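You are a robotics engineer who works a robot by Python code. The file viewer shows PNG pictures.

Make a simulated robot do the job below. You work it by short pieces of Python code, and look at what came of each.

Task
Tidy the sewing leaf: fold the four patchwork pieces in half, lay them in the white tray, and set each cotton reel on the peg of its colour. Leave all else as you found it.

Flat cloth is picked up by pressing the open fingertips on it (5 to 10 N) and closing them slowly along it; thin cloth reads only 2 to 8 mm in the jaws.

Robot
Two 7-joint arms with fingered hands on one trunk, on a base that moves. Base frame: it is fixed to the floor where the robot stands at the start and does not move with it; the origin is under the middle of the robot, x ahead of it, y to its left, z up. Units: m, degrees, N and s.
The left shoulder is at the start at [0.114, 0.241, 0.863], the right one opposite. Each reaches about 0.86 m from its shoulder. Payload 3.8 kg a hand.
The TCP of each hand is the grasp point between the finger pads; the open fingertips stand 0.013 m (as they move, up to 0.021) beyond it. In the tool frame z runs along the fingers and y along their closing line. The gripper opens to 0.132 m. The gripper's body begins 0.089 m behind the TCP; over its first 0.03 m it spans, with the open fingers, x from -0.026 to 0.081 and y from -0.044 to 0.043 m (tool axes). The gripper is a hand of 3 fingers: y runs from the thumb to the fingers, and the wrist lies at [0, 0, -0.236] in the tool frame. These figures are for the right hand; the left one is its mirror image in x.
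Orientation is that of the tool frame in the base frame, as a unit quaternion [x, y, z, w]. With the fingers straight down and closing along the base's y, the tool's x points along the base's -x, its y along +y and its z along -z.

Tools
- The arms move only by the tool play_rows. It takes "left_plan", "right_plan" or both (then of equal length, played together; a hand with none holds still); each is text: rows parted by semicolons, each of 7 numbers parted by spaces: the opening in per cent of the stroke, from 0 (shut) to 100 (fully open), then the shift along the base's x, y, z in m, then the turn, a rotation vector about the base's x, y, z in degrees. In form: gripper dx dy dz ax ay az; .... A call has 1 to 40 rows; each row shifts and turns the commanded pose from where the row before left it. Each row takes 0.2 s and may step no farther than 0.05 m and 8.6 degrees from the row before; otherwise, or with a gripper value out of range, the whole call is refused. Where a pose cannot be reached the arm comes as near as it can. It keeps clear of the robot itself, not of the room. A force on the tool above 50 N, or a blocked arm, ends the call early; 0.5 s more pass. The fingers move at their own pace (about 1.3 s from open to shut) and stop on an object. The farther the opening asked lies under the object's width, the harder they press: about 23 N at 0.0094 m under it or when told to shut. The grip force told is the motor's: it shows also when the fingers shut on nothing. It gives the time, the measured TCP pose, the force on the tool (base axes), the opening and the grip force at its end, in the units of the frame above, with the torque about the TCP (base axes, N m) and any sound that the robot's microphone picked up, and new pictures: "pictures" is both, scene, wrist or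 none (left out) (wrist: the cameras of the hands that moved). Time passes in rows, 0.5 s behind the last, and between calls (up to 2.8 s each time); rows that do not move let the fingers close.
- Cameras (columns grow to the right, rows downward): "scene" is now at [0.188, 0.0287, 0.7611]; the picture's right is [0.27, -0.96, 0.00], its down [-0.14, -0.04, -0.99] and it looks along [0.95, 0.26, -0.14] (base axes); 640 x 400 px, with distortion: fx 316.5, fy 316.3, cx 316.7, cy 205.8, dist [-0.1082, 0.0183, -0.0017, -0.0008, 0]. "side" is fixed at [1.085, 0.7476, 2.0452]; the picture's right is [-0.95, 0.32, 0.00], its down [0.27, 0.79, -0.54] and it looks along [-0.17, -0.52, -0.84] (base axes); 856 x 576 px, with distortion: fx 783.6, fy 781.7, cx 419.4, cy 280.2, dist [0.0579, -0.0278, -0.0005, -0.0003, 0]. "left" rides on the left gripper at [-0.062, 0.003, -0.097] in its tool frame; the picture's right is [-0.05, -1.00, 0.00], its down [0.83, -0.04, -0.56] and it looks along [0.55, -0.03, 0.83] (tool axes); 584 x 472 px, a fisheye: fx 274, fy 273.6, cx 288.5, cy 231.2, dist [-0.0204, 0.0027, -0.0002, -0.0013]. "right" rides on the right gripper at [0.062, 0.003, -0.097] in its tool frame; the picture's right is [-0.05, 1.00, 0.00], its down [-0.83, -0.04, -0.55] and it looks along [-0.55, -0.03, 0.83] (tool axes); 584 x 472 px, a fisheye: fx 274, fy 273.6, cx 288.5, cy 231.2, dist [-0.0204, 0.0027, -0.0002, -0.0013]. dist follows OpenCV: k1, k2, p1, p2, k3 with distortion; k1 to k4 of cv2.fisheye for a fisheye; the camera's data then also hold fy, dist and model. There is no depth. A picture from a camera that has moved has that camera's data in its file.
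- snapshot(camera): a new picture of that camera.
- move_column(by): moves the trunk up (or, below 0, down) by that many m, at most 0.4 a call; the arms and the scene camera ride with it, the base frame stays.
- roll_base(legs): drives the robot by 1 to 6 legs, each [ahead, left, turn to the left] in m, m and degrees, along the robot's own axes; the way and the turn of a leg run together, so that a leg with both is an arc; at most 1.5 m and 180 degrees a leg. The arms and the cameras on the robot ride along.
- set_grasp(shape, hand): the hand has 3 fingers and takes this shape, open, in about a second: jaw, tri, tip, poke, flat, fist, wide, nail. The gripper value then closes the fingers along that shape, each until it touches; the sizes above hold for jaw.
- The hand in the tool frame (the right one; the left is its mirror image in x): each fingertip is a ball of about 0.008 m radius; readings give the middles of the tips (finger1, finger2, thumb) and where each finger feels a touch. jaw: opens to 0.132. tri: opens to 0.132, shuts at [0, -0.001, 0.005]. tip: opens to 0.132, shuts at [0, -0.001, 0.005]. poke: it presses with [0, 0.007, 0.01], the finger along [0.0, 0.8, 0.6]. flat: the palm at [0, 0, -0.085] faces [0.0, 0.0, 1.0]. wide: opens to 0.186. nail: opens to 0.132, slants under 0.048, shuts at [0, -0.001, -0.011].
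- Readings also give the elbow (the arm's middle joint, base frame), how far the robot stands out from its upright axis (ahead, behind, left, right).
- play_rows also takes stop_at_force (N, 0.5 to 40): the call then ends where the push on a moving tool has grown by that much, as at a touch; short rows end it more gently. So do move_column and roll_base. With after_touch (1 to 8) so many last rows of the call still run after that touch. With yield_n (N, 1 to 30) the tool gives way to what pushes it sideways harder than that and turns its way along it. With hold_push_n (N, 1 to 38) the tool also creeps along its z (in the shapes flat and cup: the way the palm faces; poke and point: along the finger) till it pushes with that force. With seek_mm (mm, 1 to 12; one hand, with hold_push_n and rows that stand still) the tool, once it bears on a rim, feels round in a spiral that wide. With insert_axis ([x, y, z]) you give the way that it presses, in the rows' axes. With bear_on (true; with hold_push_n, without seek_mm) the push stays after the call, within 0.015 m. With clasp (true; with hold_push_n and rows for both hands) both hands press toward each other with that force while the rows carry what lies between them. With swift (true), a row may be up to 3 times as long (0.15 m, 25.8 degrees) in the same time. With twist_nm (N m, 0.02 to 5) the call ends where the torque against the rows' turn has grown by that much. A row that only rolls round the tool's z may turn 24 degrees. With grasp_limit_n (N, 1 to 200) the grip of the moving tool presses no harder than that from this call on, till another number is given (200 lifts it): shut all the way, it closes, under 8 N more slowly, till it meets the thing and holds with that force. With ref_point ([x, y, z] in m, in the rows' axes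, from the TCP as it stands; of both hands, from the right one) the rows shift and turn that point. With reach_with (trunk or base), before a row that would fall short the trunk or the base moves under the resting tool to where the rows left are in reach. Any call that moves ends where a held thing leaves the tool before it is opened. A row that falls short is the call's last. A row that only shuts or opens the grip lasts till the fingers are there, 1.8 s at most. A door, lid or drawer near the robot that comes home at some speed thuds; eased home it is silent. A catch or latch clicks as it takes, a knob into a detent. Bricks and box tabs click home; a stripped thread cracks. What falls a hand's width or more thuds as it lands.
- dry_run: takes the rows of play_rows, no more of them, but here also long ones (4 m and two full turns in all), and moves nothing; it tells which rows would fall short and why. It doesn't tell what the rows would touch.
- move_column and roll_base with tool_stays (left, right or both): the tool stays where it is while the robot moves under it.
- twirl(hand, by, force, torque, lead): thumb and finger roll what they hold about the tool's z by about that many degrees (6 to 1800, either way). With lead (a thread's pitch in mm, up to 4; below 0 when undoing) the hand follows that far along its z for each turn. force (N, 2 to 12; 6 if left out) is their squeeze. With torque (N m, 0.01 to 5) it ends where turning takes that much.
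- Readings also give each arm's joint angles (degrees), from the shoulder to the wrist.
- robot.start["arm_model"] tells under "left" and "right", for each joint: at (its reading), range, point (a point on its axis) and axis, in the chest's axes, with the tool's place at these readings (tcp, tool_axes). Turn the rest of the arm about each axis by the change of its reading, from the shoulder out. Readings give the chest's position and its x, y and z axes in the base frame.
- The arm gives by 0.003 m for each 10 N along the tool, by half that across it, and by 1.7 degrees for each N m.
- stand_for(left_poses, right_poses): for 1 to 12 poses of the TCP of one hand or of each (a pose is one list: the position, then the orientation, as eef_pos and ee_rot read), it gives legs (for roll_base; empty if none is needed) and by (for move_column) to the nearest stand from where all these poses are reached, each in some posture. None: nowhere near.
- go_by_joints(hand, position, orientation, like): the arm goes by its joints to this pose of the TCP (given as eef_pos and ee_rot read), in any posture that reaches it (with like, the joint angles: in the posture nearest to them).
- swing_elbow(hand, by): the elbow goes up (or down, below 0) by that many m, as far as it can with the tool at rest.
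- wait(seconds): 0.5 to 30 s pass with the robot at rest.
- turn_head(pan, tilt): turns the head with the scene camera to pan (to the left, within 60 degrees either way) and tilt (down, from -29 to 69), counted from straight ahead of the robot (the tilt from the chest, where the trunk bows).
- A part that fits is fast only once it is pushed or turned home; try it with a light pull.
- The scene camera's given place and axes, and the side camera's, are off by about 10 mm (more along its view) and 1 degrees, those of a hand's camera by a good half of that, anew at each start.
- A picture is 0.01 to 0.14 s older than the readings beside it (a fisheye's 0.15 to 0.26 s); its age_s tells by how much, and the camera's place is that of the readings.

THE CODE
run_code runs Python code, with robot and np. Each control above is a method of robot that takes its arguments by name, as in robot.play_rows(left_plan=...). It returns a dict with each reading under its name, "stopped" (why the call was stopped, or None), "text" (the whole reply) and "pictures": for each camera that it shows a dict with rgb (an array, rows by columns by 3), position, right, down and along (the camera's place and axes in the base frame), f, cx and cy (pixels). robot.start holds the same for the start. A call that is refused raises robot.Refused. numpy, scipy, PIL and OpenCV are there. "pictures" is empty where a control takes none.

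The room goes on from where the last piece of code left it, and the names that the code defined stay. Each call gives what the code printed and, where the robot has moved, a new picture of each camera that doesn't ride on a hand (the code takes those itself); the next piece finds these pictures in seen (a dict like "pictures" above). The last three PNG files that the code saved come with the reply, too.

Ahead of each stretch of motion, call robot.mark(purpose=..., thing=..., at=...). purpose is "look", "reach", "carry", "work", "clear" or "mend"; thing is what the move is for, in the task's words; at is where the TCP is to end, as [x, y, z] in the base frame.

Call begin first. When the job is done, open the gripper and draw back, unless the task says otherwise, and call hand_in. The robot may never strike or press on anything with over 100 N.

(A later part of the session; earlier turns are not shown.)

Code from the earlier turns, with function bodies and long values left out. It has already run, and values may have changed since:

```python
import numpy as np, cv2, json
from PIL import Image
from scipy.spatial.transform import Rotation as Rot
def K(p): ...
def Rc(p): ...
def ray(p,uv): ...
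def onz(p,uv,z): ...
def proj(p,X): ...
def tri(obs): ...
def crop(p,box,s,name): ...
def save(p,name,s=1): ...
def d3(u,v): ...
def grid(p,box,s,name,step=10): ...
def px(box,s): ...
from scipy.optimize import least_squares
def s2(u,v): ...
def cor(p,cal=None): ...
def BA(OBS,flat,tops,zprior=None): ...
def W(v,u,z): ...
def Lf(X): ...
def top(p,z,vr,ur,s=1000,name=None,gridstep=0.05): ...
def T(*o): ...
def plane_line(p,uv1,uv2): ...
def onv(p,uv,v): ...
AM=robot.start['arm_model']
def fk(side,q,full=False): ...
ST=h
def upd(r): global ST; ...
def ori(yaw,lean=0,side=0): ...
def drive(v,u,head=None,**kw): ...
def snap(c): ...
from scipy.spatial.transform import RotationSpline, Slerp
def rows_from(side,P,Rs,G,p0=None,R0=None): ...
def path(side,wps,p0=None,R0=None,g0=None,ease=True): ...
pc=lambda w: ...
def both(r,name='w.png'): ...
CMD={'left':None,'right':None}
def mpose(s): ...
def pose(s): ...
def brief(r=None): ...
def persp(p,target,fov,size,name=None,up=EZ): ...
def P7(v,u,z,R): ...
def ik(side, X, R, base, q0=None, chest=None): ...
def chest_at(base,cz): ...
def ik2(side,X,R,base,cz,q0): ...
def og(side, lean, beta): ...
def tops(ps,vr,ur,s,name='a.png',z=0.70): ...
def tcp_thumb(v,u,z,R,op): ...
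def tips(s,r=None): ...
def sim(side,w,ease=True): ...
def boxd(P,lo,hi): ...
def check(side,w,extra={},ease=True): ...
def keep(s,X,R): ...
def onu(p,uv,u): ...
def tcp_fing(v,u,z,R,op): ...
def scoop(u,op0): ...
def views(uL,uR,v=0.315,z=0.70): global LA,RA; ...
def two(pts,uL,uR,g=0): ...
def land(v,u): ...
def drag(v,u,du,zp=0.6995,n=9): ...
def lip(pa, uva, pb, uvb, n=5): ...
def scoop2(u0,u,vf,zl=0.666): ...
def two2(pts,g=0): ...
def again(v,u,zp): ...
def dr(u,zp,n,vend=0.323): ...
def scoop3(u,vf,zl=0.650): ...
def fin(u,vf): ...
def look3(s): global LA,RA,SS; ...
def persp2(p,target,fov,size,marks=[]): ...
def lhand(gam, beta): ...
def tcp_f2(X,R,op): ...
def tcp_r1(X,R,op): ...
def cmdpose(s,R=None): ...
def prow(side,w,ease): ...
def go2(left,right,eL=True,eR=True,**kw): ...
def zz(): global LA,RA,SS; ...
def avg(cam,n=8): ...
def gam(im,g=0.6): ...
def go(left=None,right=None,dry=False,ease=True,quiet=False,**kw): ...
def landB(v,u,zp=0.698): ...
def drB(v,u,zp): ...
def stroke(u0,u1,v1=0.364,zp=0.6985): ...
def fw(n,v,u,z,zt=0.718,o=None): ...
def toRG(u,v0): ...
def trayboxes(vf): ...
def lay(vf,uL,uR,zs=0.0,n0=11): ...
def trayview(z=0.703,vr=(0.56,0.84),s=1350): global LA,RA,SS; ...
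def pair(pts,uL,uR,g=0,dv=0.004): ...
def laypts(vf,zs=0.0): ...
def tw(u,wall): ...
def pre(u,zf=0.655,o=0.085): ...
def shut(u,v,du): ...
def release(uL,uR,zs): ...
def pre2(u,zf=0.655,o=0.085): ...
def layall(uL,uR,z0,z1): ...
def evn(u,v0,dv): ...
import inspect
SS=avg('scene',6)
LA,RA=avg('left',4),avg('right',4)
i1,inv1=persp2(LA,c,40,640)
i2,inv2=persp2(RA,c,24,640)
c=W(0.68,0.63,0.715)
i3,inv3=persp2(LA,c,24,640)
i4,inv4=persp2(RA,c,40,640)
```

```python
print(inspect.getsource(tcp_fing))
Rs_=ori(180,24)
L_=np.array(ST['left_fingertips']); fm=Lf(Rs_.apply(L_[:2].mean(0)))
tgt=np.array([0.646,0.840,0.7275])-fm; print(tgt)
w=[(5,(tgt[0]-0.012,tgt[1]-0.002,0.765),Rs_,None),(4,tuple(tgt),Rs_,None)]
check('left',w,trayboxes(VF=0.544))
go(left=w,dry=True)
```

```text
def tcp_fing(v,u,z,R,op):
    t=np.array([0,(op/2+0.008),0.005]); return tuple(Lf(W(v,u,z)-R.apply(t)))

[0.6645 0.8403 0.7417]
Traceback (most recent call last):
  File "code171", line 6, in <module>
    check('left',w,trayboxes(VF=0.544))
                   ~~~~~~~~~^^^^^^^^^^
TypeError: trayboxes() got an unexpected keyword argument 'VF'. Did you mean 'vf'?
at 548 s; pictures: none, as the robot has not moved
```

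```python
check('left',w,trayboxes(0.544))
go(left=w,dry=True)
go(left=w+[(6,(tgt[0]+0.017,tgt[1]-0.01,tgt[2]-0.004),None,None)],dry=True);
```

```text
left rows 9 max step 0.025 3.6 {}
DRY every row is in reach
DRY every row is in reach
at 548 s; pictures: scene, side
```

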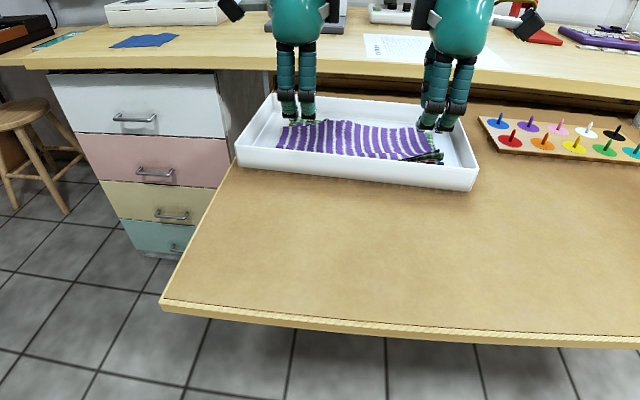

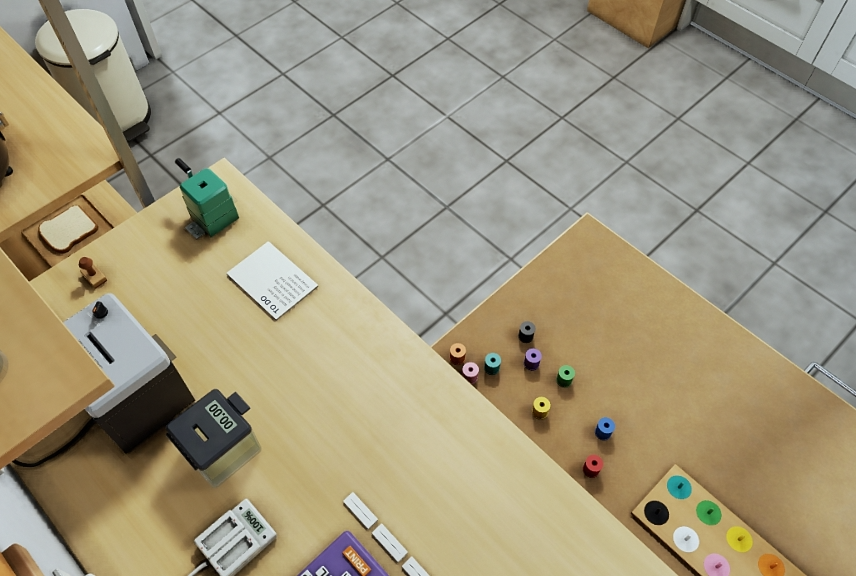

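```python
robot.mark(purpose='reach',thing='purple patchwork piece (upper corner)',at=[float(x) for x in W(*tgt)])
go(left=w); print(tips('left')); look3('left')
```

```text
t 550.2 stopped None base [-0.0186  0.7329] 25.5 chest z 1.1379
  left [0.6649 0.8387 0.7421] z [ 0.408  0.006 -0.913] y [-0.913  0.002 -0.408] F [-0.3 -1.  -0.3] open 0.0283 gf 0.0 q [105.3, 27.3, -117.9, 56.5, -88.4, 38.4, 60.0]
  right [0.5689 0.6495 0.7984] z [ 0.208  0.004 -0.978] y [-0.978  0.003 -0.208] F [ 0.4 -0.2  0.3] open 0.0295 gf 0.1 q [114.8, 38.3, -115.6, 81.6, -83.6, 48.6, 67.1]
  > stops so far: 1, the hardest at 52 N
[[0.6467 0.8506 0.7281]
 [0.646  0.8263 0.7277]
 [0.6883 0.8391 0.7477]]
at 550 s; pictures: scene, side, a.png
```

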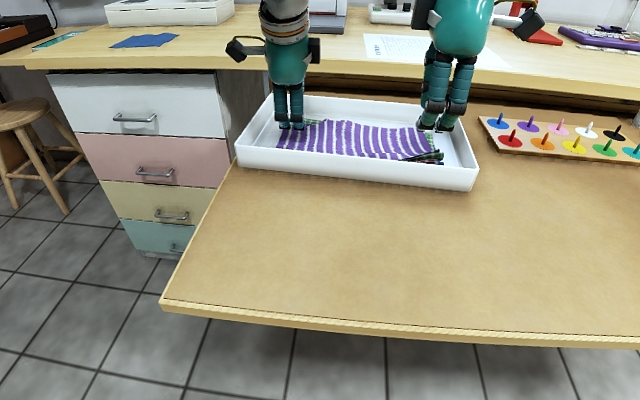

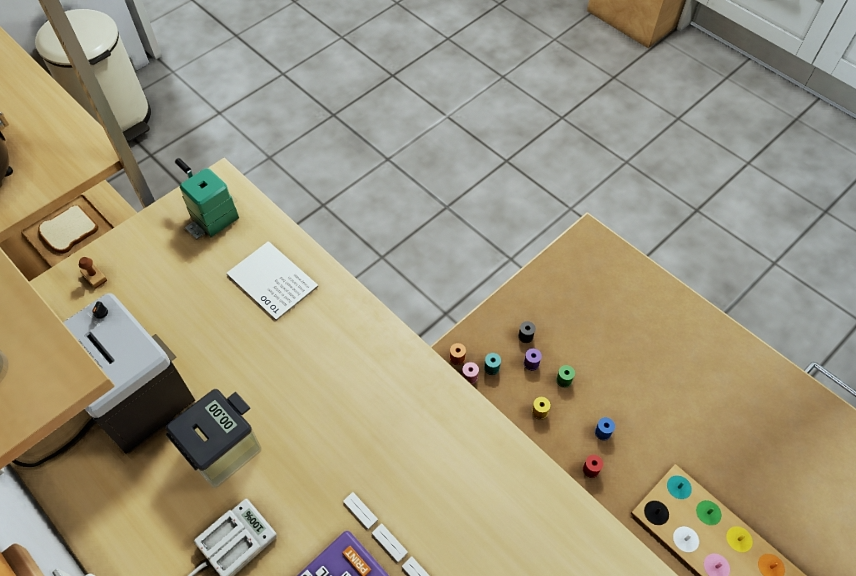

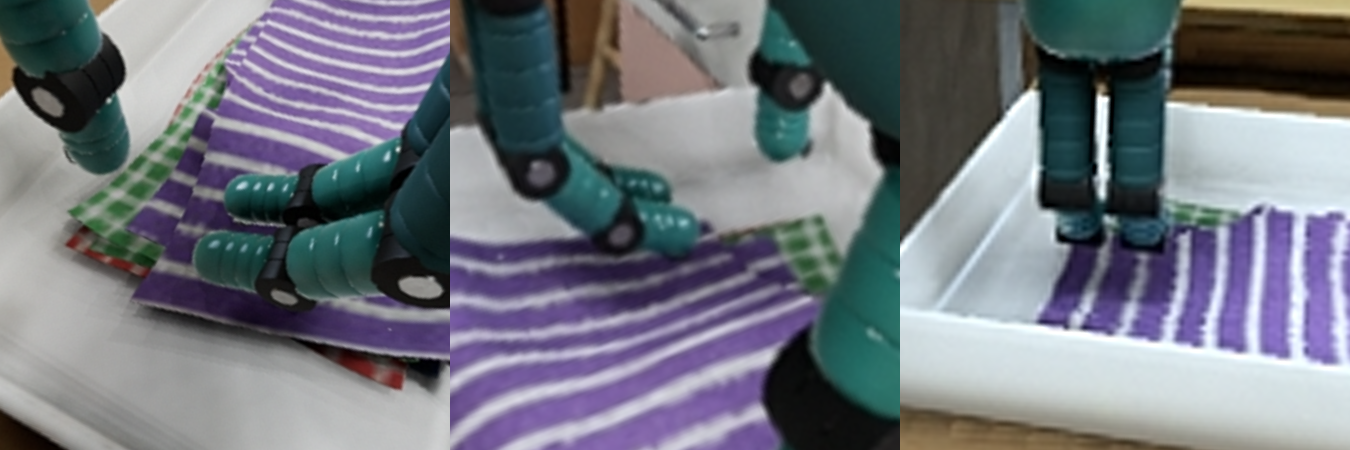

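```python
print(Lf(onz(cor(LA),proj(cor(LA),W(0.665,0.86,0.715)),0.715)))
w=[(2,(tgt[0],tgt[1],tgt[2]-0.003),None,None),(3,None,None,None),(7,(tgt[0]+0.017,tgt[1]-0.009,tgt[2]-0.003),None,None)]
robot.mark(purpose='work',thing='purple patchwork piece (stroke upper layer into line)',at=[float(x) for x in W(tgt[0]+0.017,tgt[1]-0.009,tgt[2]-0.005)])
go(left=w,hold_push_n=1.5); print(tips('left')); look3('left')
```

```text
[[0.665 0.86  0.715]]
t 552.8 stopped None base [-0.0186  0.7329] 25.5 chest z 1.1379
  left [0.6838 0.8302 0.7335] z [ 0.404  0.004 -0.915] y [-0.915  0.002 -0.404] F [-0.4 -0.2 -0.2] open 0.0283 gf 0.1 q [101.6, 22.2, -114.0, 44.0, -83.9, 40.6, 50.4]
  right [0.5688 0.6494 0.7983] z [ 0.208  0.004 -0.978] y [-0.978  0.003 -0.208] F [0.2 0.4 0.1] open 0.0295 gf 0.0 q [114.8, 38.3, -115.6, 81.6, -83.6, 48.6, 67.1]
  > stops so far: 1, the hardest at 52 N
[[0.6657 0.842  0.7195]
 [0.6649 0.8177 0.7192]
 [0.7073 0.8305 0.739 ]]
at 553 s; pictures: scene, side, a.png
```

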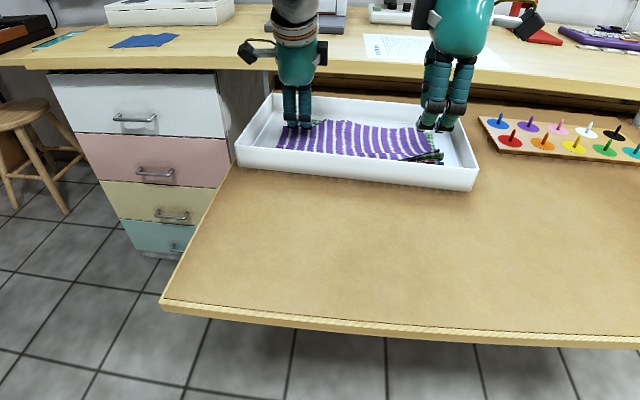

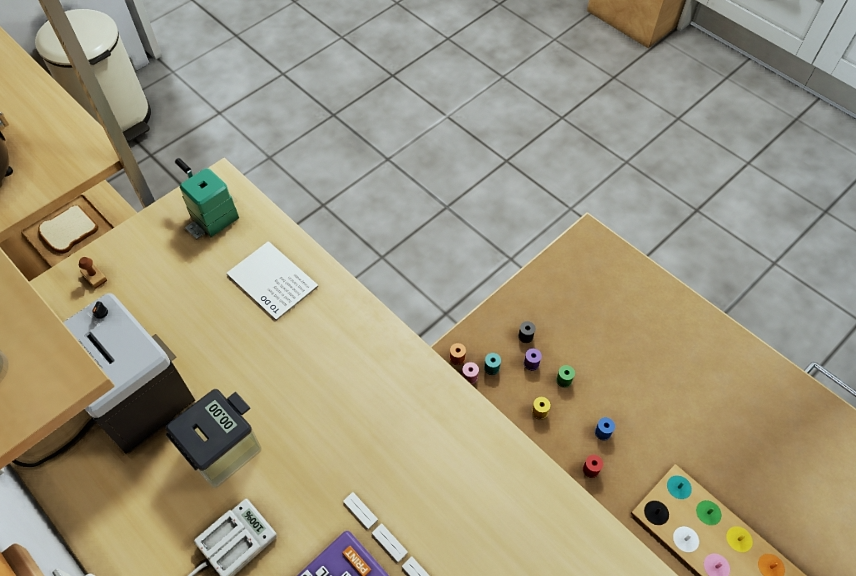

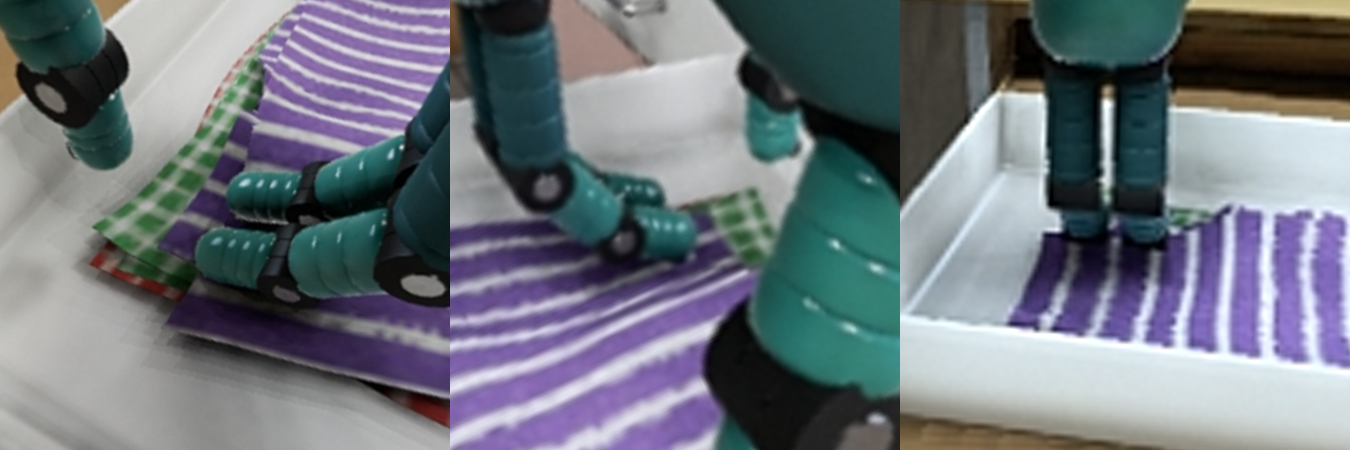

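```python
LA=avg('left',4)
tops([LA],(0.60,0.74),(0.76,0.90),5000,'a.png',z=0.7125)
print(ST['text'])
```

```text
time_s: 552.8
left_eef_pos: [0.278, 1.039, 0.7335]
left_ee_rot: [0.823, -0.53, 0.11, -0.175]
left_contact_force: [-0.3, -0.4, -0.2]
left_moment: [-0.02, 0.0, -0.02]
left_opening: 0.0283
left_gripper_force: 0.1
left_shape: jaw
left_fingertips: [[-0.0118, 0.0223, 0.0055], [0.0125, 0.0231, 0.0054], [-0.0004, -0.0237, 0.0045]]
left_joint angles: [101.6, 22.2, -114.0, 44.0, -83.9, 40.6, 50.4]
left_elbow: [-0.0707, 1.0241, 1.0933]
right_eef_pos: [0.2483, 0.8268, 0.7983]
right_ee_rot: [0.836, -0.539, 0.055, -0.089]
right_contact_force: [0.0, 0.4, 0.1]
right_moment: [0.01, 0.01, 0.01]
right_opening: 0.0295
right_gripper_force: 0.0
right_shape: jaw
right_fingertips: [[0.0122, 0.0217, 0.0055], [-0.012, 0.0226, 0.0053], [0.0, -0.0224, 0.0043]]
right_joint angles: [114.8, 38.3, -115.6, 81.6, -83.6, 48.6, 67.1]
right_elbow: [0.1422, 0.5629, 1.194]
left joints allow a turn about the tool's z of: [220.0, -120.0]
trunk travel left (down, up): [-0.434, 0.048]
robot x, y, heading: [-0.3209, 0.6592, 25.5]
stands out: [0.747, 0.28, 0.306, 0.364]
chest position: [-0.3033, 0.6686, 1.1379]
chest axes: [[0.8577, 0.4055, -0.316], [-0.4274, 0.9041, 0.0001], [0.2857, 0.135, 0.9488]]
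head pan, tilt: [4.9, 41.9]
stops so far: 1, the hardest at 52 N
at 553 s; pictures: a.png
```

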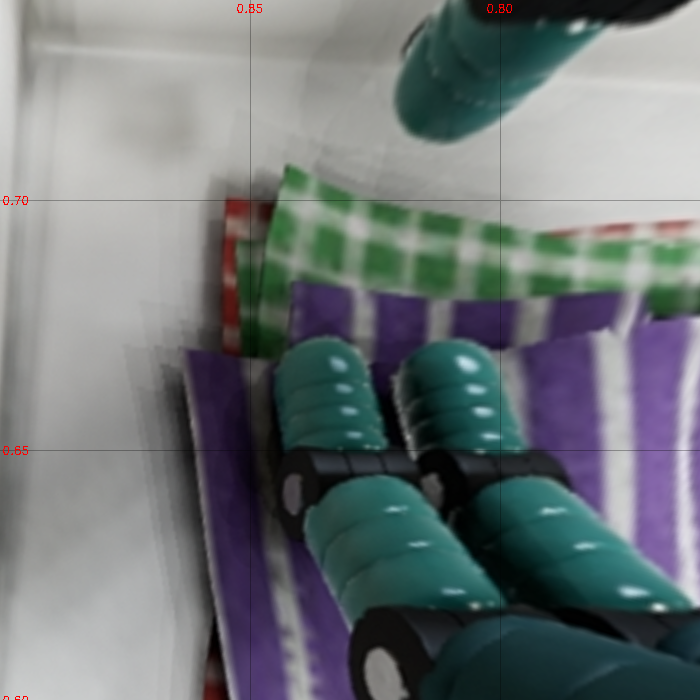

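```python
CMD['left']=cmdpose('left',Rs_)
c0=Lf(CMD['left'][0]); m0=Lf(mpose('left')[0]); print(c0,m0)
zc=c0[2]-0.0012 if abs(c0[2]-m0[2])<0.001 else m0[2]-0.0016
w=[(2,(c0[0]-0.007,c0[1]+0.003,zc+0.007),None,None),(2,(c0[0]-0.014,c0[1]+0.007,zc),None,None),(1,None,None,None),(7,(c0[0]-0.001,c0[1]-0.010,zc),None,None),(2,None,None,None)]
robot.mark(purpose='work',thing='purple patchwork piece (stroke upper layer into line)',at=[float(x) for x in W(c0[0]-0.001,c0[1]-0.010,zc)])
go(left=w); print(tips('left')); LA=avg('left',4)
tops([LA],(0.58,0.74),(0.72,0.90),4500,'a.png',z=0.7125)
```

```text
left cmd [0.6837 0.8305 0.7333] spread [[-0.3, -0.5, -0.2], [0.3, 0.9, 0.0], [0.1, -0.4, 0.2]] meas [0.6838 0.8302 0.7335]
[0.6837 0.8305 0.7333] [0.6838 0.8302 0.7335]
t 555.7 stopped None base [-0.0186  0.7329] 25.5 chest z 1.1379
  left [0.6849 0.8204 0.7333] z [ 0.407  0.006 -0.913] y [-0.913  0.001 -0.407] F [-0.2 -0.1  0.7] open 0.0283 gf 0.1 q [101.2, 20.5, -113.5, 42.0, -83.8, 41.2, 50.0]
  right [0.5687 0.6494 0.7984] z [ 0.208  0.004 -0.978] y [-0.978  0.003 -0.208] F [-0.1  0.1 -0.4] open 0.0295 gf 0.1 q [114.8, 38.3, -115.6, 81.6, -83.6, 48.6, 67.1]
  > stops so far: 1, the hardest at 52 N
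[[0.6668 0.8323 0.7193]
 [0.666  0.808  0.7189]
 [0.7084 0.8209 0.7389]]
at 556 s; pictures: scene, side, a.png
```

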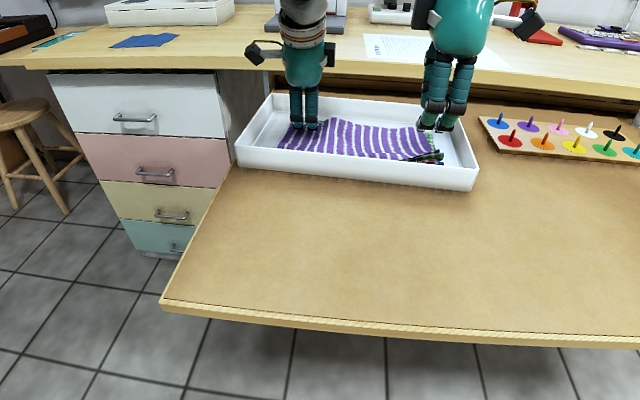

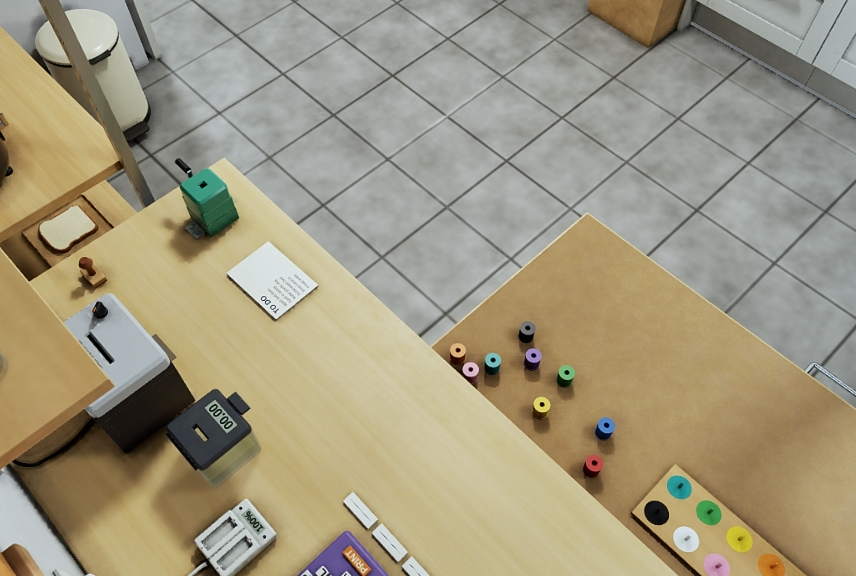

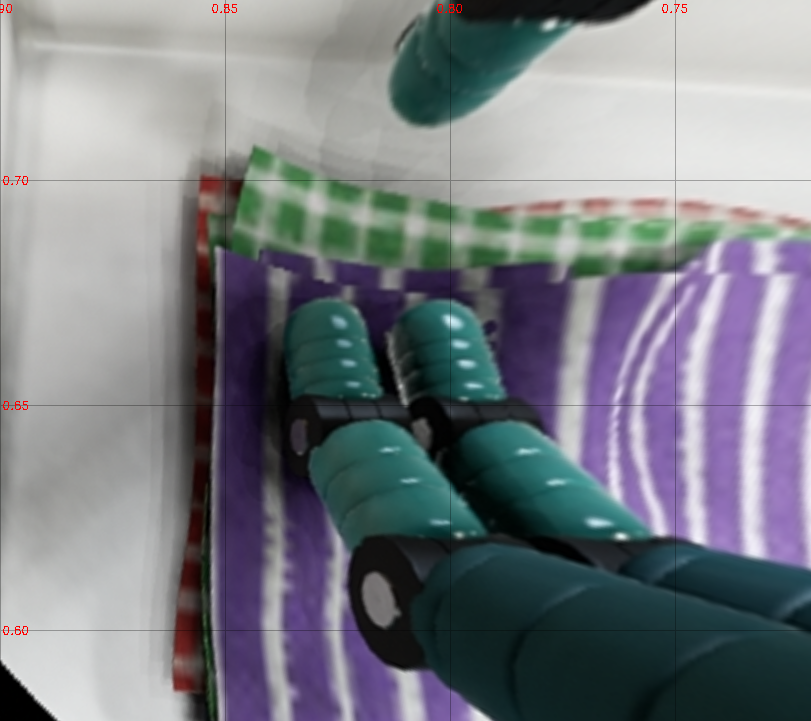

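```python
print(json.dumps(AM['right'])[:1500])
print('scene cam',Lf(snap('scene')['position']))
REEL=dict(blue=(0.696,0.073),red=(0.765,0.103),white=(0.829,0.111),yellow=(0.749,-0.032),green=(0.667,-0.043),purple=(0.686,-0.109),black=(0.650,-0.156),teal=(0.748,-0.155),pink=(0.792,-0.170),orange=(0.780,-0.215))
PEG=dict(teal=(0.682,0.228),green=(0.682,0.288),yellow=(0.682,0.348),orange=(0.682,0.408),red=(0.682,0.468),black=(0.746,0.228),white=(0.746,0.288),pink=(0.746,0.348),purple=(0.746,0.408),blue=(0.746,0.468))
def chest_h(base,cz,hd):
    cp,C=chest_at((0,0),cz); Rz=Rot.from_rotvec([0,0,np.radians(hd)]).as_matrix()
    return Rz@cp+W(base[0],base[1],0),Rz@C
def ik3(side,X,R,base,cz,hd,q0):
    cp,C=chest_h(base,cz,hd); p=C.T@(W(*X)-cp); Rt=C.T@R.as_matrix(); rg=np.array(AM[side]['range']); q0=np.array(q0,float)
    def f(q):
        pp,RR=fk(side,q); m=np.minimum(q-rg[:,0],rg[:,1]-q)
        return np.r_[(pp-p)*1000,Rot.from_matrix(RR@Rt.T).as_rotvec()*200,(q-q0)*0.003,np.maximum(0,25-m)*0.03]
    s=least_squares(f,np.clip(q0,rg[:,0]+1,rg[:,1]-1),bounds=(rg[:,0],rg[:,1]),max_nfev=40)
    q=s.x; return q,float(np.linalg.norm(s.fun[:6])),float(np.minimum(q-rg[:,0],rg[:,1]-q).min())
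def RR_(psi,lean=33.5):
    "right hand, thumb left, fingers lean forward along the heading psi (deg, + to the left)"
    return Rot.from_rotvec([0,0,np.radians(psi)])*ori(-90,lean)
q0=ST['right_joint angles']
for cz in (1.138,1.05,0.98):
  for hd,base in ((0,(0.06,0.36)),(20,(0.06,0.34))):
    print('cz',cz,'hd',hd)
    for nm,X,psi in (('orange',(0.78,-0.215,0.722),0),('orange',(0.78,-0.215,0.722),-25),('red',(0.765,0.103,0.722),0),('pblue',(0.746,0.468,0.732),0),('pblue',(0.746,0.468,0.732),25)):
        q,e,m=ik3('right',X,RR_(psi),base,cz,hd,q0); print('  ',nm,psi,q.round(0),round(e,1),round(m))
```

```text
{"at": [141.78, 44.85, -59.66, 79.23, -77.92, 115.16, 160.85], "range": [[-66.0, 170.0], [-23.0, 147.0], [-147.0, 147.0], [2.0, 144.0], [-164.0, 164.0], [-115.0, 115.0], [-172.0, 172.0]], "point": [[0.02, -0.1739, 0.0], [0.0326, -0.2321, 0.0348], [0.0856, -0.2552, 0.1124], [0.2049, -0.2817, 0.3044], [0.2174, -0.2123, 0.3749], [0.2085, -0.0393, 0.4794], [0.2437, -0.0393, 0.4372]], "axis": [[0.0, -0.9553, 0.2955], [0.7857, -0.1828, -0.591], [0.5479, -0.2378, 0.802], [-0.8231, -0.3242, 0.4662], [-0.044, 0.855, 0.5167], [-0.7259, 0.328, -0.6046], [0.64, 0.0, -0.7684]], "slides": [false, false, false, false, false, false, false], "tcp": [0.3598, -0.0393, 0.2978], "tool_axes": [[-0.7684, 0.0, -0.64], [0.0, 1.0, 0.0], [0.64, 0.0, -0.7684]]}
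scene cam [0.1807 0.7448 0.9734]
cz 1.138 hd 0
   orange 0 [  75.   49.  -83.   11.  -46.   33. -129.] 34.9 9
   orange -25 [  79.   45. -109.   11.  -47.   28.  -86.] 23.3 9
   red 0 [  99.   43. -122.   62. -106.   22.  -22.] 0.0 25
   pblue 0 [  96.  -10. -100.   11. -105.   43.  -32.] 13.9 9
   pblue 25 [  96.   -4. -101.   14.  -85.   35.  -70.] 0.1 12
cz 1.138 hd 20
   orange 0 [  69.   73. -132.   30. -148.  -31.   25.] 0.0 15
   orange -25 [  70.   79. -111.   46.  -54.   16.  -67.] 0.0 36
   red 0 [  94.   72. -122.   86. -139.   27.   11.] 0.0 25
   pblue 0 [ 105.   22. -122.   56. -106.   44.    8.] 0.0 25
   pblue 25 [ 105.   31. -122.   65. -113.   29.  -10.] 0.0 25
cz 1.05 hd 0
   orange 0 [  92.   57. -112.   12.  -20.   45. -131.] 0.5 10
   orange -25 [ 95.  65. -98.  38. -76.  35. -67.] 0.0 36
   red 0 [ 118.   57. -122.   81. -110.   30.  -18.] 0.0 25
   pblue 0 [ 121.    6. -114.   44.  -95.   50.  -13.] 0.0 29
   pblue 25 [ 120.   16. -113.   55.  -92.   36.  -38.] 0.0 34
cz 1.05 hd 20
   orange 0 [  61.   98.  -81.   56.  -31.   27. -122.] 0.0 49
   orange -25 [  93.   98. -117.   65.  -76.   21.  -52.] 0.0 30
   red 0 [ 113.   88. -122.  101. -129.   35.   -3.] 0.0 25
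   pblue 0 [ 124.   34. -122.   76. -106.   50.   13.] 0.0 25
   pblue 25 [ 123.   43. -122.   83. -113.   36.   -7.] 0.0 25
cz 0.98 hd 0
   orange 0 [ 112.   77. -114.   44.  -39.   38. -116.] 0.0 33
   orange -25 [ 114.   78. -110.   54.  -79.   38.  -59.] 0.0 37
   red 0 [ 132.   66. -121.   91. -107.   38.  -23.] 0.0 26
   pblue 0 [ 131.   16. -104.   58. -102.   60.  -10.] 0.0 39
   pblue 25 [ 130.   25. -103.   67.  -99.   46.  -34.] 0.0 40
cz 0.98 hd 20
   orange 0 [ 107.  110. -118.   64.  -36.   30. -118.] 0.0 29
   orange -25 [ 112.  110. -117.   73.  -85.   32.  -52.] 0.0 30
   red 0 [ 129.  100. -120.  109. -120.   45.  -16.] 0.0 27
   pblue 0 [ 130.   45. -108.   86. -110.   65.    9.] 0.0 39
   pblue 25 [ 127.   54. -105.   92. -113.   51.  -15.] 0.0 42
at 556 s; pictures: none, as the robot has not moved
```

```python
tests=(('orange+25',(0.78,-0.215,0.722),RR_(25)),('pink0',(0.792,-0.17,0.722),RR_(0)),('black0',(0.65,-0.156,0.722),RR_(0)),('teal0',(0.748,-0.155,0.722),RR_(0)),('white',(0.829,0.111,0.72),RR_(0,58)),('pteal',(0.682,0.228,0.732),RR_(0)),('pblue',(0.746,0.468,0.732),RR_(0)),('pred',(0.682,0.468,0.732),RR_(0)),('pwhite',(0.746,0.288,0.732),RR_(0,58)))
for cz,hd,base in ((1.138,20,(0.06,0.24)),(1.138,15,(0.06,0.26)),(1.06,15,(0.05,0.26)),(1.06,10,(0.05,0.27)),(1.06,0,(0.06,0.28)),(1.02,0,(0.05,0.28))):
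    print('cz',cz,'hd',hd,base)
    for nm,X,R in tests:
        q,e,m=ik3('right',X,R,base,cz,hd,[100,50,-110,60,-100,30,-30]); print('  %-10s'%nm,q.round(0),round(e,1),round(m))
```

```text
cz 1.138 hd 20 (0.06, 0.24)
  orange+25  [  47.   77.  -61.   43.  -38.   36. -148.] 0.0 24
  pink0      [  74.   82. -104.   65.  -82.   12.  -62.] 0.0 43
  black0     [  34.   98.  -64.  102. -154.   23.    2.] 0.0 10
  teal0      [  75.   88. -106.   80. -125.   13.  -18.] 0.0 39
  white      [ 101.   41. -147.   73. -164.   43.   66.] 9.4 0
  pteal      [ 101.   49. -117.   97. -136.   54.   29.] 0.0 28
  pblue      [  94.   -1.  -90.   11. -116.   50.  -21.] 10.6 9
  pred       [  92.   10.  -86.   44. -132.   65.   -0.] 0.0 32
  pwhite     [ 101.   30. -128.   79. -153.   63.   51.] 0.0 11
cz 1.138 hd 15 (0.06, 0.26)
  orange+25  [  57.   66.  -57.   25.  -47.   46. -152.] 0.0 20
  pink0      [ 72.  75. -96.  57. -74.  18. -77.] 0.0 51
  black0     [  42.   94.  -67.   97. -142.   23.  -15.] 0.0 22
  teal0      [  84.   81. -117.   74. -109.    9.  -33.] 0.0 30
  white      [ 101.   36. -147.   68. -164.   39.   64.] 9.7 0
  pteal      [  99.   47. -112.   94. -136.   54.   22.] 0.0 28
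  pblue      [  94.   -4.  -91.   11. -116.   48.  -23.] 15.4 9
  pred       [ 100.    5. -105.   41. -114.   56.    1.] 0.0 28
  pwhite     [ 100.   28. -125.   76. -156.   61.   46.] 0.0 8
cz 1.06 hd 15 (0.05, 0.26)
  orange+25  [  73.   86.  -84.   49.  -30.   39. -147.] 0.0 25
  pink0      [  90.   89. -102.   70.  -79.   22.  -70.] 0.0 45
  black0     [  95.  108. -113.  107. -134.   21.  -17.] 0.0 30
  teal0      [ 101.   94. -117.   85. -100.   18.  -46.] 0.0 30
  white      [ 114.   55. -134.   85. -164.   44.   46.] 6.8 0
  pteal      [ 114.   57. -110.  105. -130.   60.   18.] 0.0 34
  pblue      [ 110.   10.  -96.   35. -111.   60.  -13.] 0.0 33
  pred       [ 111.   17.  -95.   60. -120.   68.    4.] 0.0 40
  pwhite     [ 115.   38. -123.   92. -152.   66.   42.] 0.0 12
cz 1.06 hd 10 (0.05, 0.27)
  orange+25  [  80.   77.  -87.   39.  -32.   43. -148.] 0.0 24
  pink0      [  94.   81. -104.   64.  -74.   24.  -76.] 0.0 43
  black0     [  97.  102. -111.  104. -127.   22.  -25.] 0.0 36
  teal0      [ 100.   87. -112.   80.  -94.   21.  -53.] 0.0 35
  white      [ 111.   51. -128.   80. -164.   42.   41.] 4.1 0
  pteal      [ 111.   52. -105.  101. -129.   60.   12.] 0.0 35
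  pblue      [ 109.   -5.  -89.   12. -112.   57.  -28.] 0.5 10
  pred       [ 115.   10. -102.   54. -112.   63.    2.] 0.0 33
  pwhite     [ 118.   32. -126.   87. -150.   62.   43.] 0.0 14
cz 1.06 hd 0 (0.06, 0.28)
  orange+25  [  91.   54. -102.   11.  -21.   55. -155.] 1.5 9
  pink0      [ 95.  66. -95.  53. -77.  31. -82.] 0.0 51
  black0     [ 104.   89. -114.   98. -120.   24.  -31.] 0.0 33
  teal0      [ 102.   74. -109.   72.  -88.   24.  -61.] 0.0 38
  white      [ 109.   40. -120.   71. -163.   38.   32.] 0.0 1
  pteal      [ 112.   41. -103.   93. -127.   59.    6.] 0.0 37
  pblue      [ 112.  -13.  -97.   11. -104.   51.  -30.] 19.8 9
  pred       [ 114.   -5.  -96.   39. -114.   62.  -10.] 0.0 18
  pwhite     [ 109.   26. -108.   79. -156.   63.   25.] 0.0 8
cz 1.02 hd 0 (0.05, 0.28)
  orange+25  [  96.   64.  -90.   27.  -39.   52. -146.] 0.0 25
  pink0      [102.  71. -94.  58. -79.  35. -79.] 0.0 53
  black0     [ 110.   94. -109.  101. -112.   29.  -41.] 0.0 38
  teal0      [ 107.   79. -104.   76.  -90.   31.  -62.] 0.0 43
  white      [ 113.   47. -114.   77. -159.   41.   22.] 0.0 5
  pteal      [ 117.   45.  -98.   96. -124.   64.    2.] 0.0 40
  pblue      [ 118.  -12.  -86.   11. -112.   56.  -32.] 13.5 9
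  pred       [ 123.   -0.  -99.   45. -108.   63.   -8.] 0.0 23
  pwhite     [ 115.   30. -105.   84. -153.   65.   22.] 0.0 11
at 556 s; pictures: none, as the robot has not moved
```

```python
c0=Lf(pose('left')[0])
w=[(2,(c0[0]-0.002,c0[1],c0[2]+0.012),None,None),(3,(c0[0]-0.02,c0[1]+0.012,c0[2]+0.06),None,None)]
robot.mark(purpose='clear',thing='purple patchwork piece',at=[float(x) for x in W(*w[-1][1])])
go(left=w); LA,RA=avg('left',4),avg('right',4); SS=avg('scene',4)
tops([LA,RA],(0.52,0.76),(0.57,0.92),1900,'a.png',z=0.7125)
persp(SS,W(0.62,0.73,0.72),40,800,'b.png');
```

```text
t 557.2 stopped None base [-0.0186  0.7329] 25.5 chest z 1.1379
  left [0.6627 0.8327 0.792 ] z [ 0.407  0.006 -0.913] y [-0.913  0.001 -0.407] F [ 0.  -0.4 -0.3] open 0.0283 gf 0.0 q [110.6, 30.7, -116.4, 62.6, -88.1, 42.1, 61.4]
  right [0.5688 0.6493 0.7981] z [ 0.208  0.004 -0.978] y [-0.978  0.003 -0.208] F [ 0.9 -0.7  0.8] open 0.0295 gf 0.0 q [114.8, 38.4, -115.6, 81.6, -83.6, 48.6, 67.1]
  > stops so far: 1, the hardest at 52 N
at 557 s; pictures: scene, side, a.png, b.png
```

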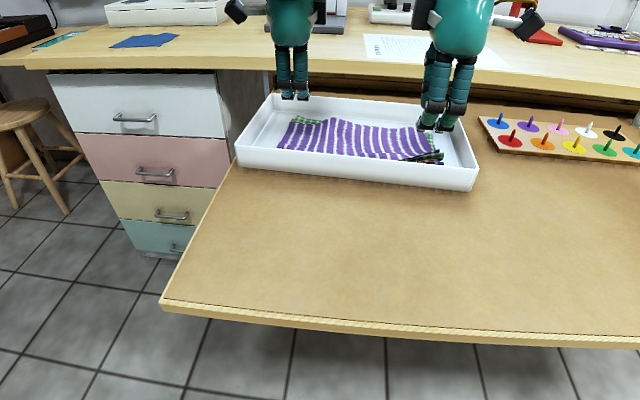

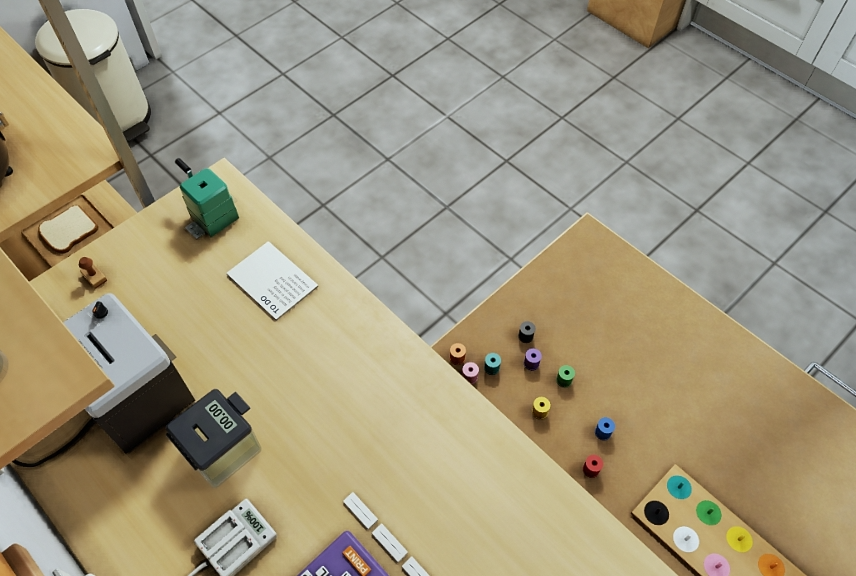

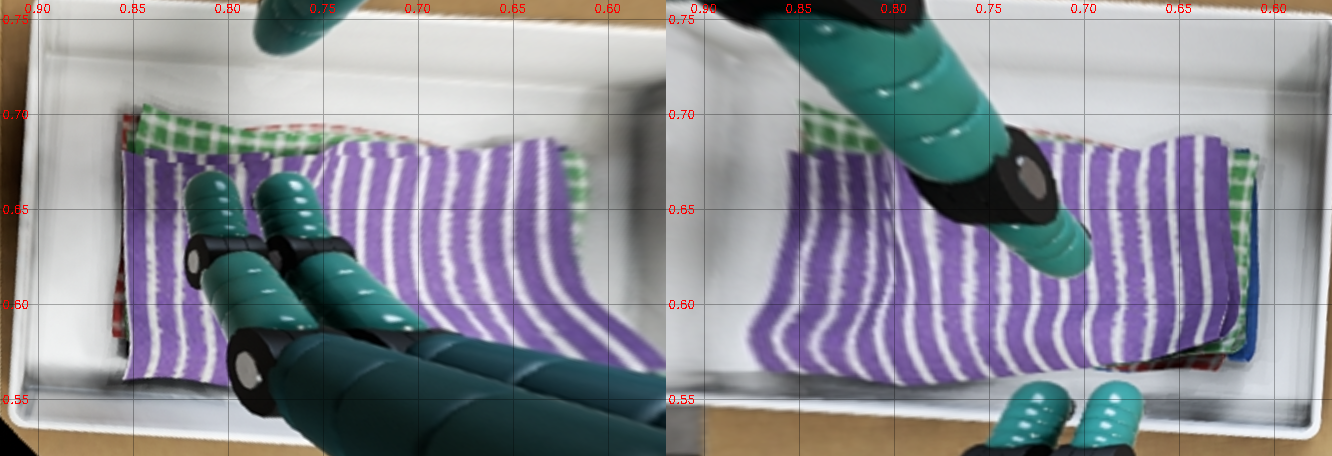

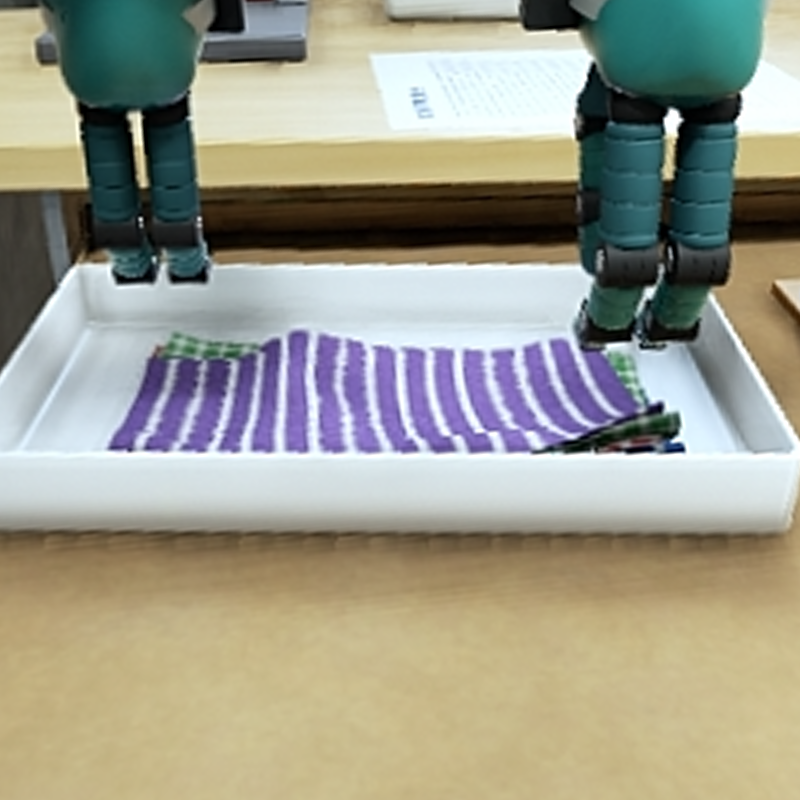

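```python
wl=[(14,(0.587,0.974,0.918),Rot.from_rotvec([0,0,np.radians(-8)])*ori(180,24),None)]
wr=[(5,(0.565,0.585,0.845),Slerp([0,1],Rot.concatenate([pose('right')[1],RR_(-14)]))(0.34),26),(9,(0.557,0.376,0.868),RR_(-14),pc(0.050))]
for s,w in (('left',wl),('right',wr)): check(s,w,trayboxes(0.544))
r=go(left=wl,right=wr,dry=True)
if 'every row is in reach' in r['text']:
    robot.mark(purpose='reach',thing='blue cotton reel',at=[float(x) for x in W(0.696,0.073,0.77)])
    go(left=wl,right=wr)
    RV0=avg('right',6); Image.fromarray(RV0['rgb']).save('a.png'); top(RV0,0.707,(0.62,0.86),(0.0,0.55),2400,'b.png')
```

```text
left rows 14 max step 0.022 0.9 {}
right rows 14 max step 0.032 7.7 {}
DRY every row is in reach
t 560.2 stopped None base [-0.0186  0.7329] 25.5 chest z 1.1379
  left [0.5871 0.9739 0.9192] z [ 0.401 -0.057 -0.914] y [-0.905  0.128 -0.405] F [-0.2  0.1 -0.2] open 0.0283 gf 0.1 q [126.5, 66.2, -120.5, 97.9, -88.0, 42.7, 48.8]
  right [0.5581 0.3748 0.8683] z [ 0.535 -0.13  -0.835] y [-0.242 -0.97  -0.004] F [ 0.9 -0.6  0.2] open 0.0497 gf 0.1 q [119.8, 80.9, -126.0, 110.2, -124.9, 42.6, -0.2]
  > stops so far: 1, the hardest at 52 N
at 560 s; pictures: scene, side, a.png, b.png
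```

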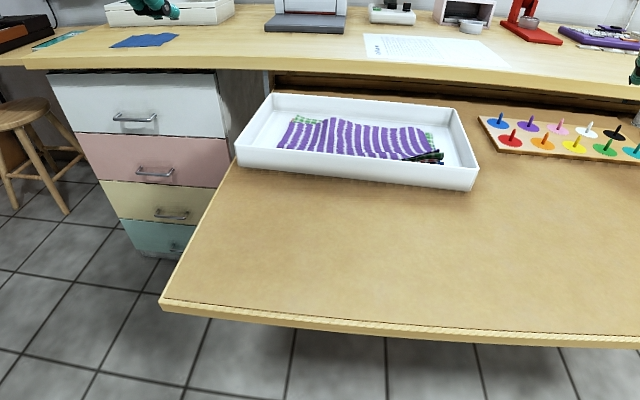

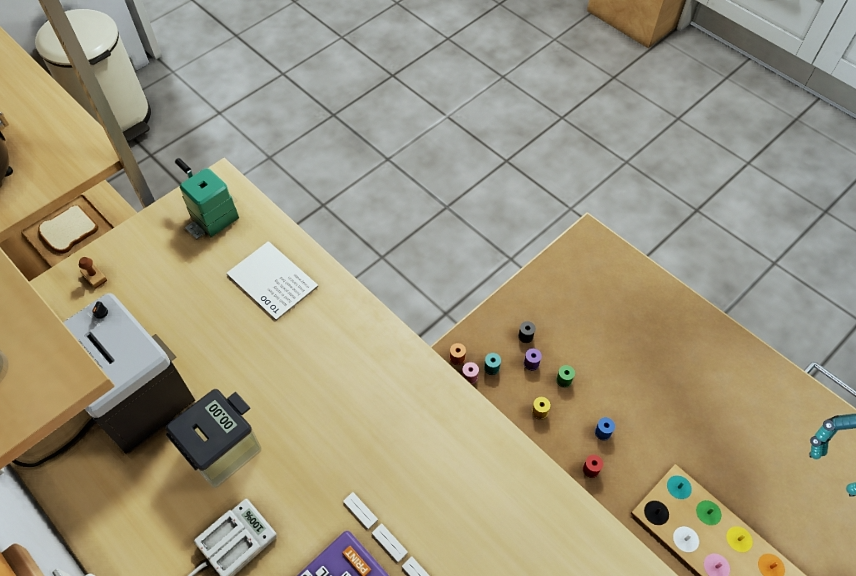

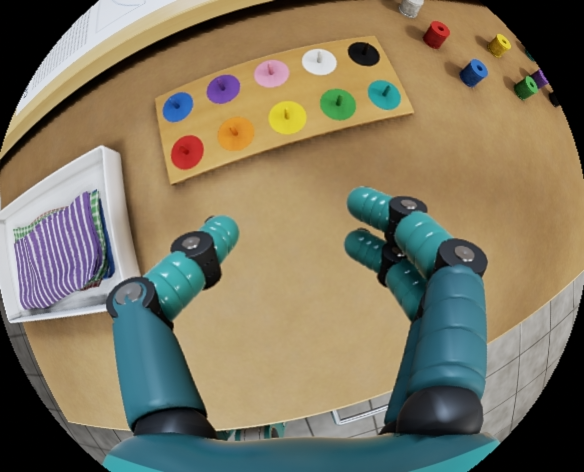

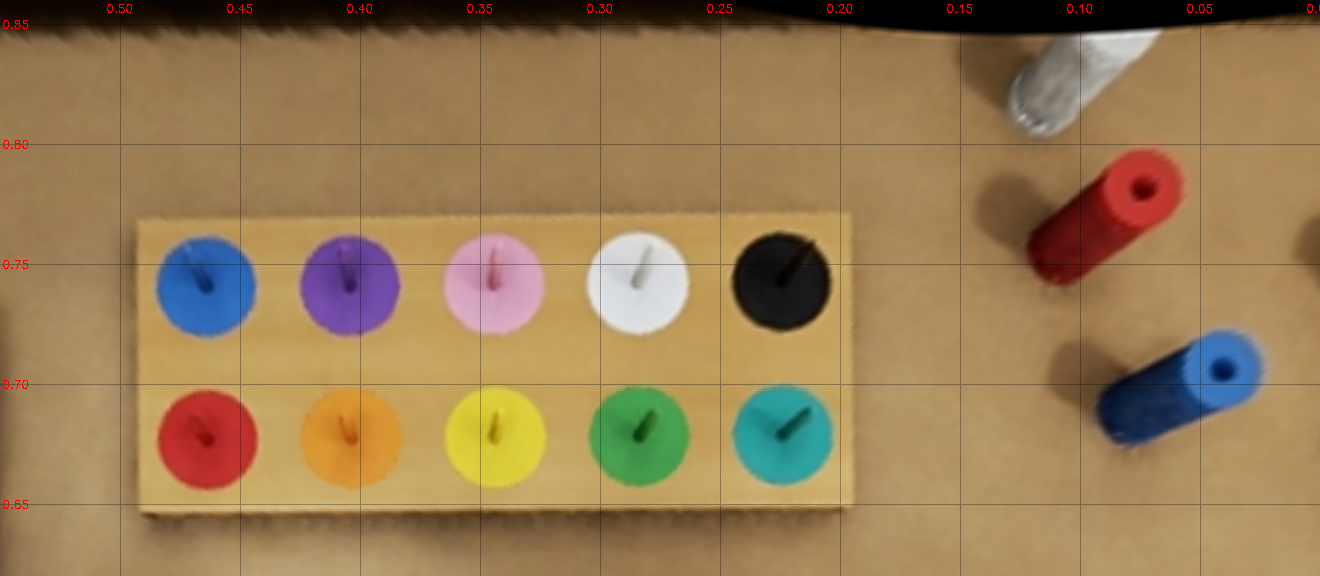

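```python
robot.mark(purpose='reach',thing='blue cotton reel',at=[float(x) for x in W(0.696,0.073,0.78)])
drive(0.05,0.28,39.5); CMD.update(left=None,right=None); brief(); print(ST['stands out'])
RV1=avg('right',6); LV1=avg('left',6)
Image.fromarray(np.hstack([LV1['rgb'],RV1['rgb']])).save('a.png')
```

```text
t 564.5 stopped None base [0.0486 0.2829] 39.4 chest z 1.1376
  left [0.5794 0.6635 0.9184] z [ 0.402  0.044 -0.914] y [-0.909 -0.098 -0.405] F [0.8 0.3 0. ] open 0.0283 gf 0.2 q [126.4, 66.1, -120.5, 97.9, -88.0, 42.7, 48.8]
  right [0.6962 0.0766 0.8682] z [ 0.55   0.006 -0.835] y [ 0.003 -1.    -0.006] F [-0.2 -0.  -0.2] open 0.0497 gf 0.0 q [119.8, 80.9, -126.0, 110.2, -124.9, 42.7, -0.1]
  > stops so far: 1, the hardest at 52 N
[0.655, 0.28, 0.491, 0.561]
at 565 s; pictures: scene, side, a.png
```

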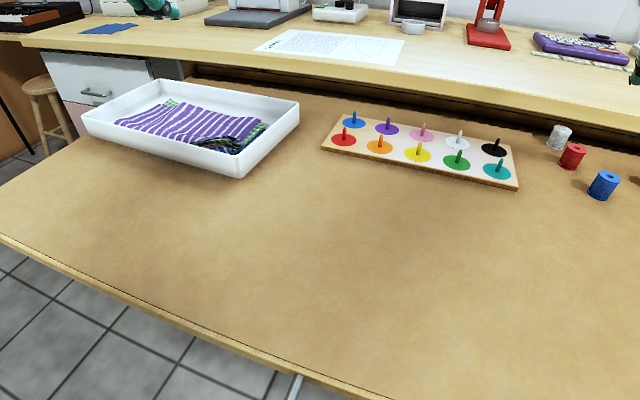

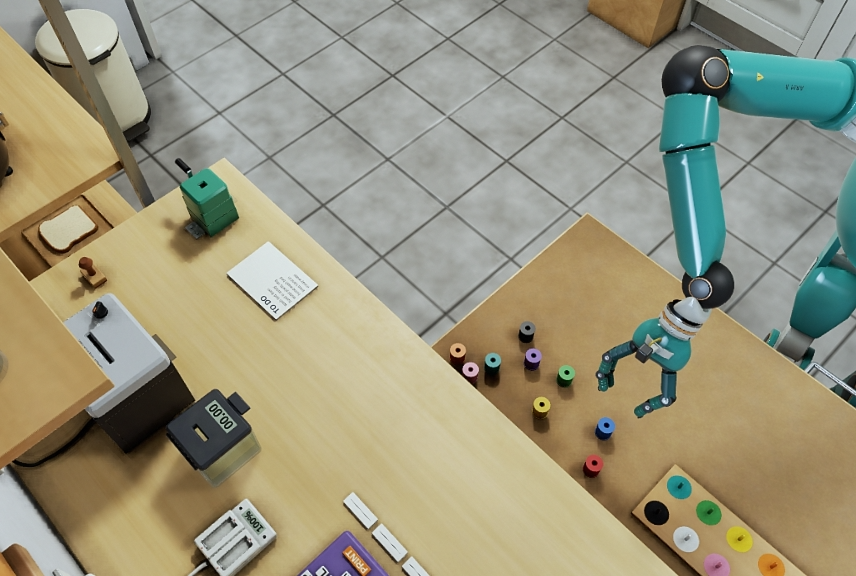

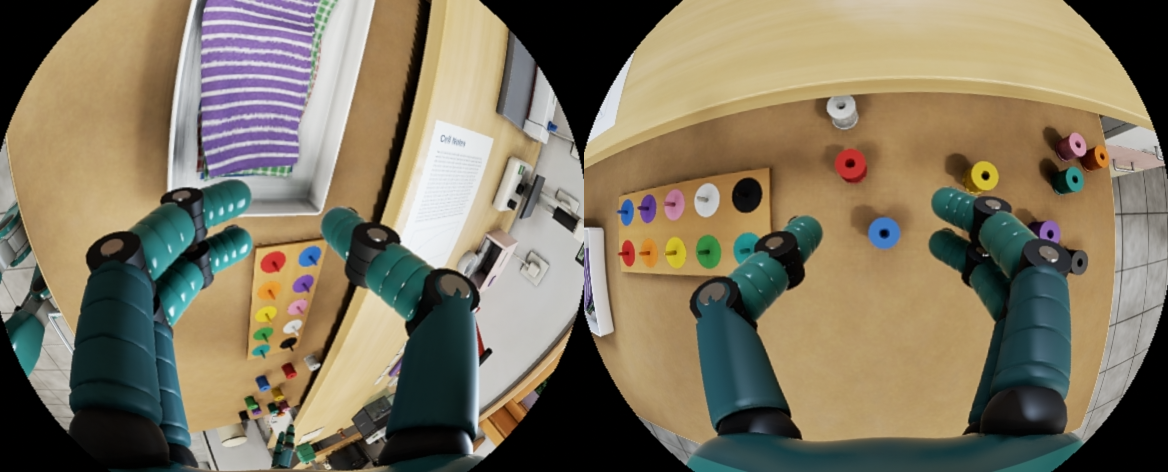

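```python
SV1=avg('scene',6)
robot.mark(purpose='reach',thing='blue cotton reel',at=[float(x) for x in W(0.696,0.0766,0.783)])
upd(robot.move_column(by=-0.085)); CMD.update(left=None,right=None); brief()
upd(robot.turn_head(pan=-26,tilt=22))
RV2=avg('right',6); LV2=avg('left',6); SV2=avg('scene',6); DV2=avg('side',6)
Image.fromarray(np.hstack([LV2['rgb'],RV2['rgb']])).save('a.png')
crop(RV2,(180,110,420,330),4,'b.png')
```

```text
t 566.1 stopped None base [0.0485 0.2833] 39.4 chest z 1.0468
  left [0.5788 0.664  0.8337] z [ 0.401  0.044 -0.915] y [-0.909 -0.101 -0.403] F [ 0.1 -0.4  0.3] open 0.0283 gf 0.1 q [102.3, 75.6, -69.8, 105.8, -105.1, 70.1, 49.2]
  right [0.6956 0.0781 0.7848] z [ 0.549 -0.    -0.836] y [-0.003 -1.    -0.001] F [ 0.1 -0.7 -0.2] open 0.0498 gf 0.1 q [81.1, 91.2, -63.3, 117.4, -126.1, 62.7, -14.4]
  > stops so far: 1, the hardest at 52 N
at 567 s; pictures: scene, side, a.png, b.png
```

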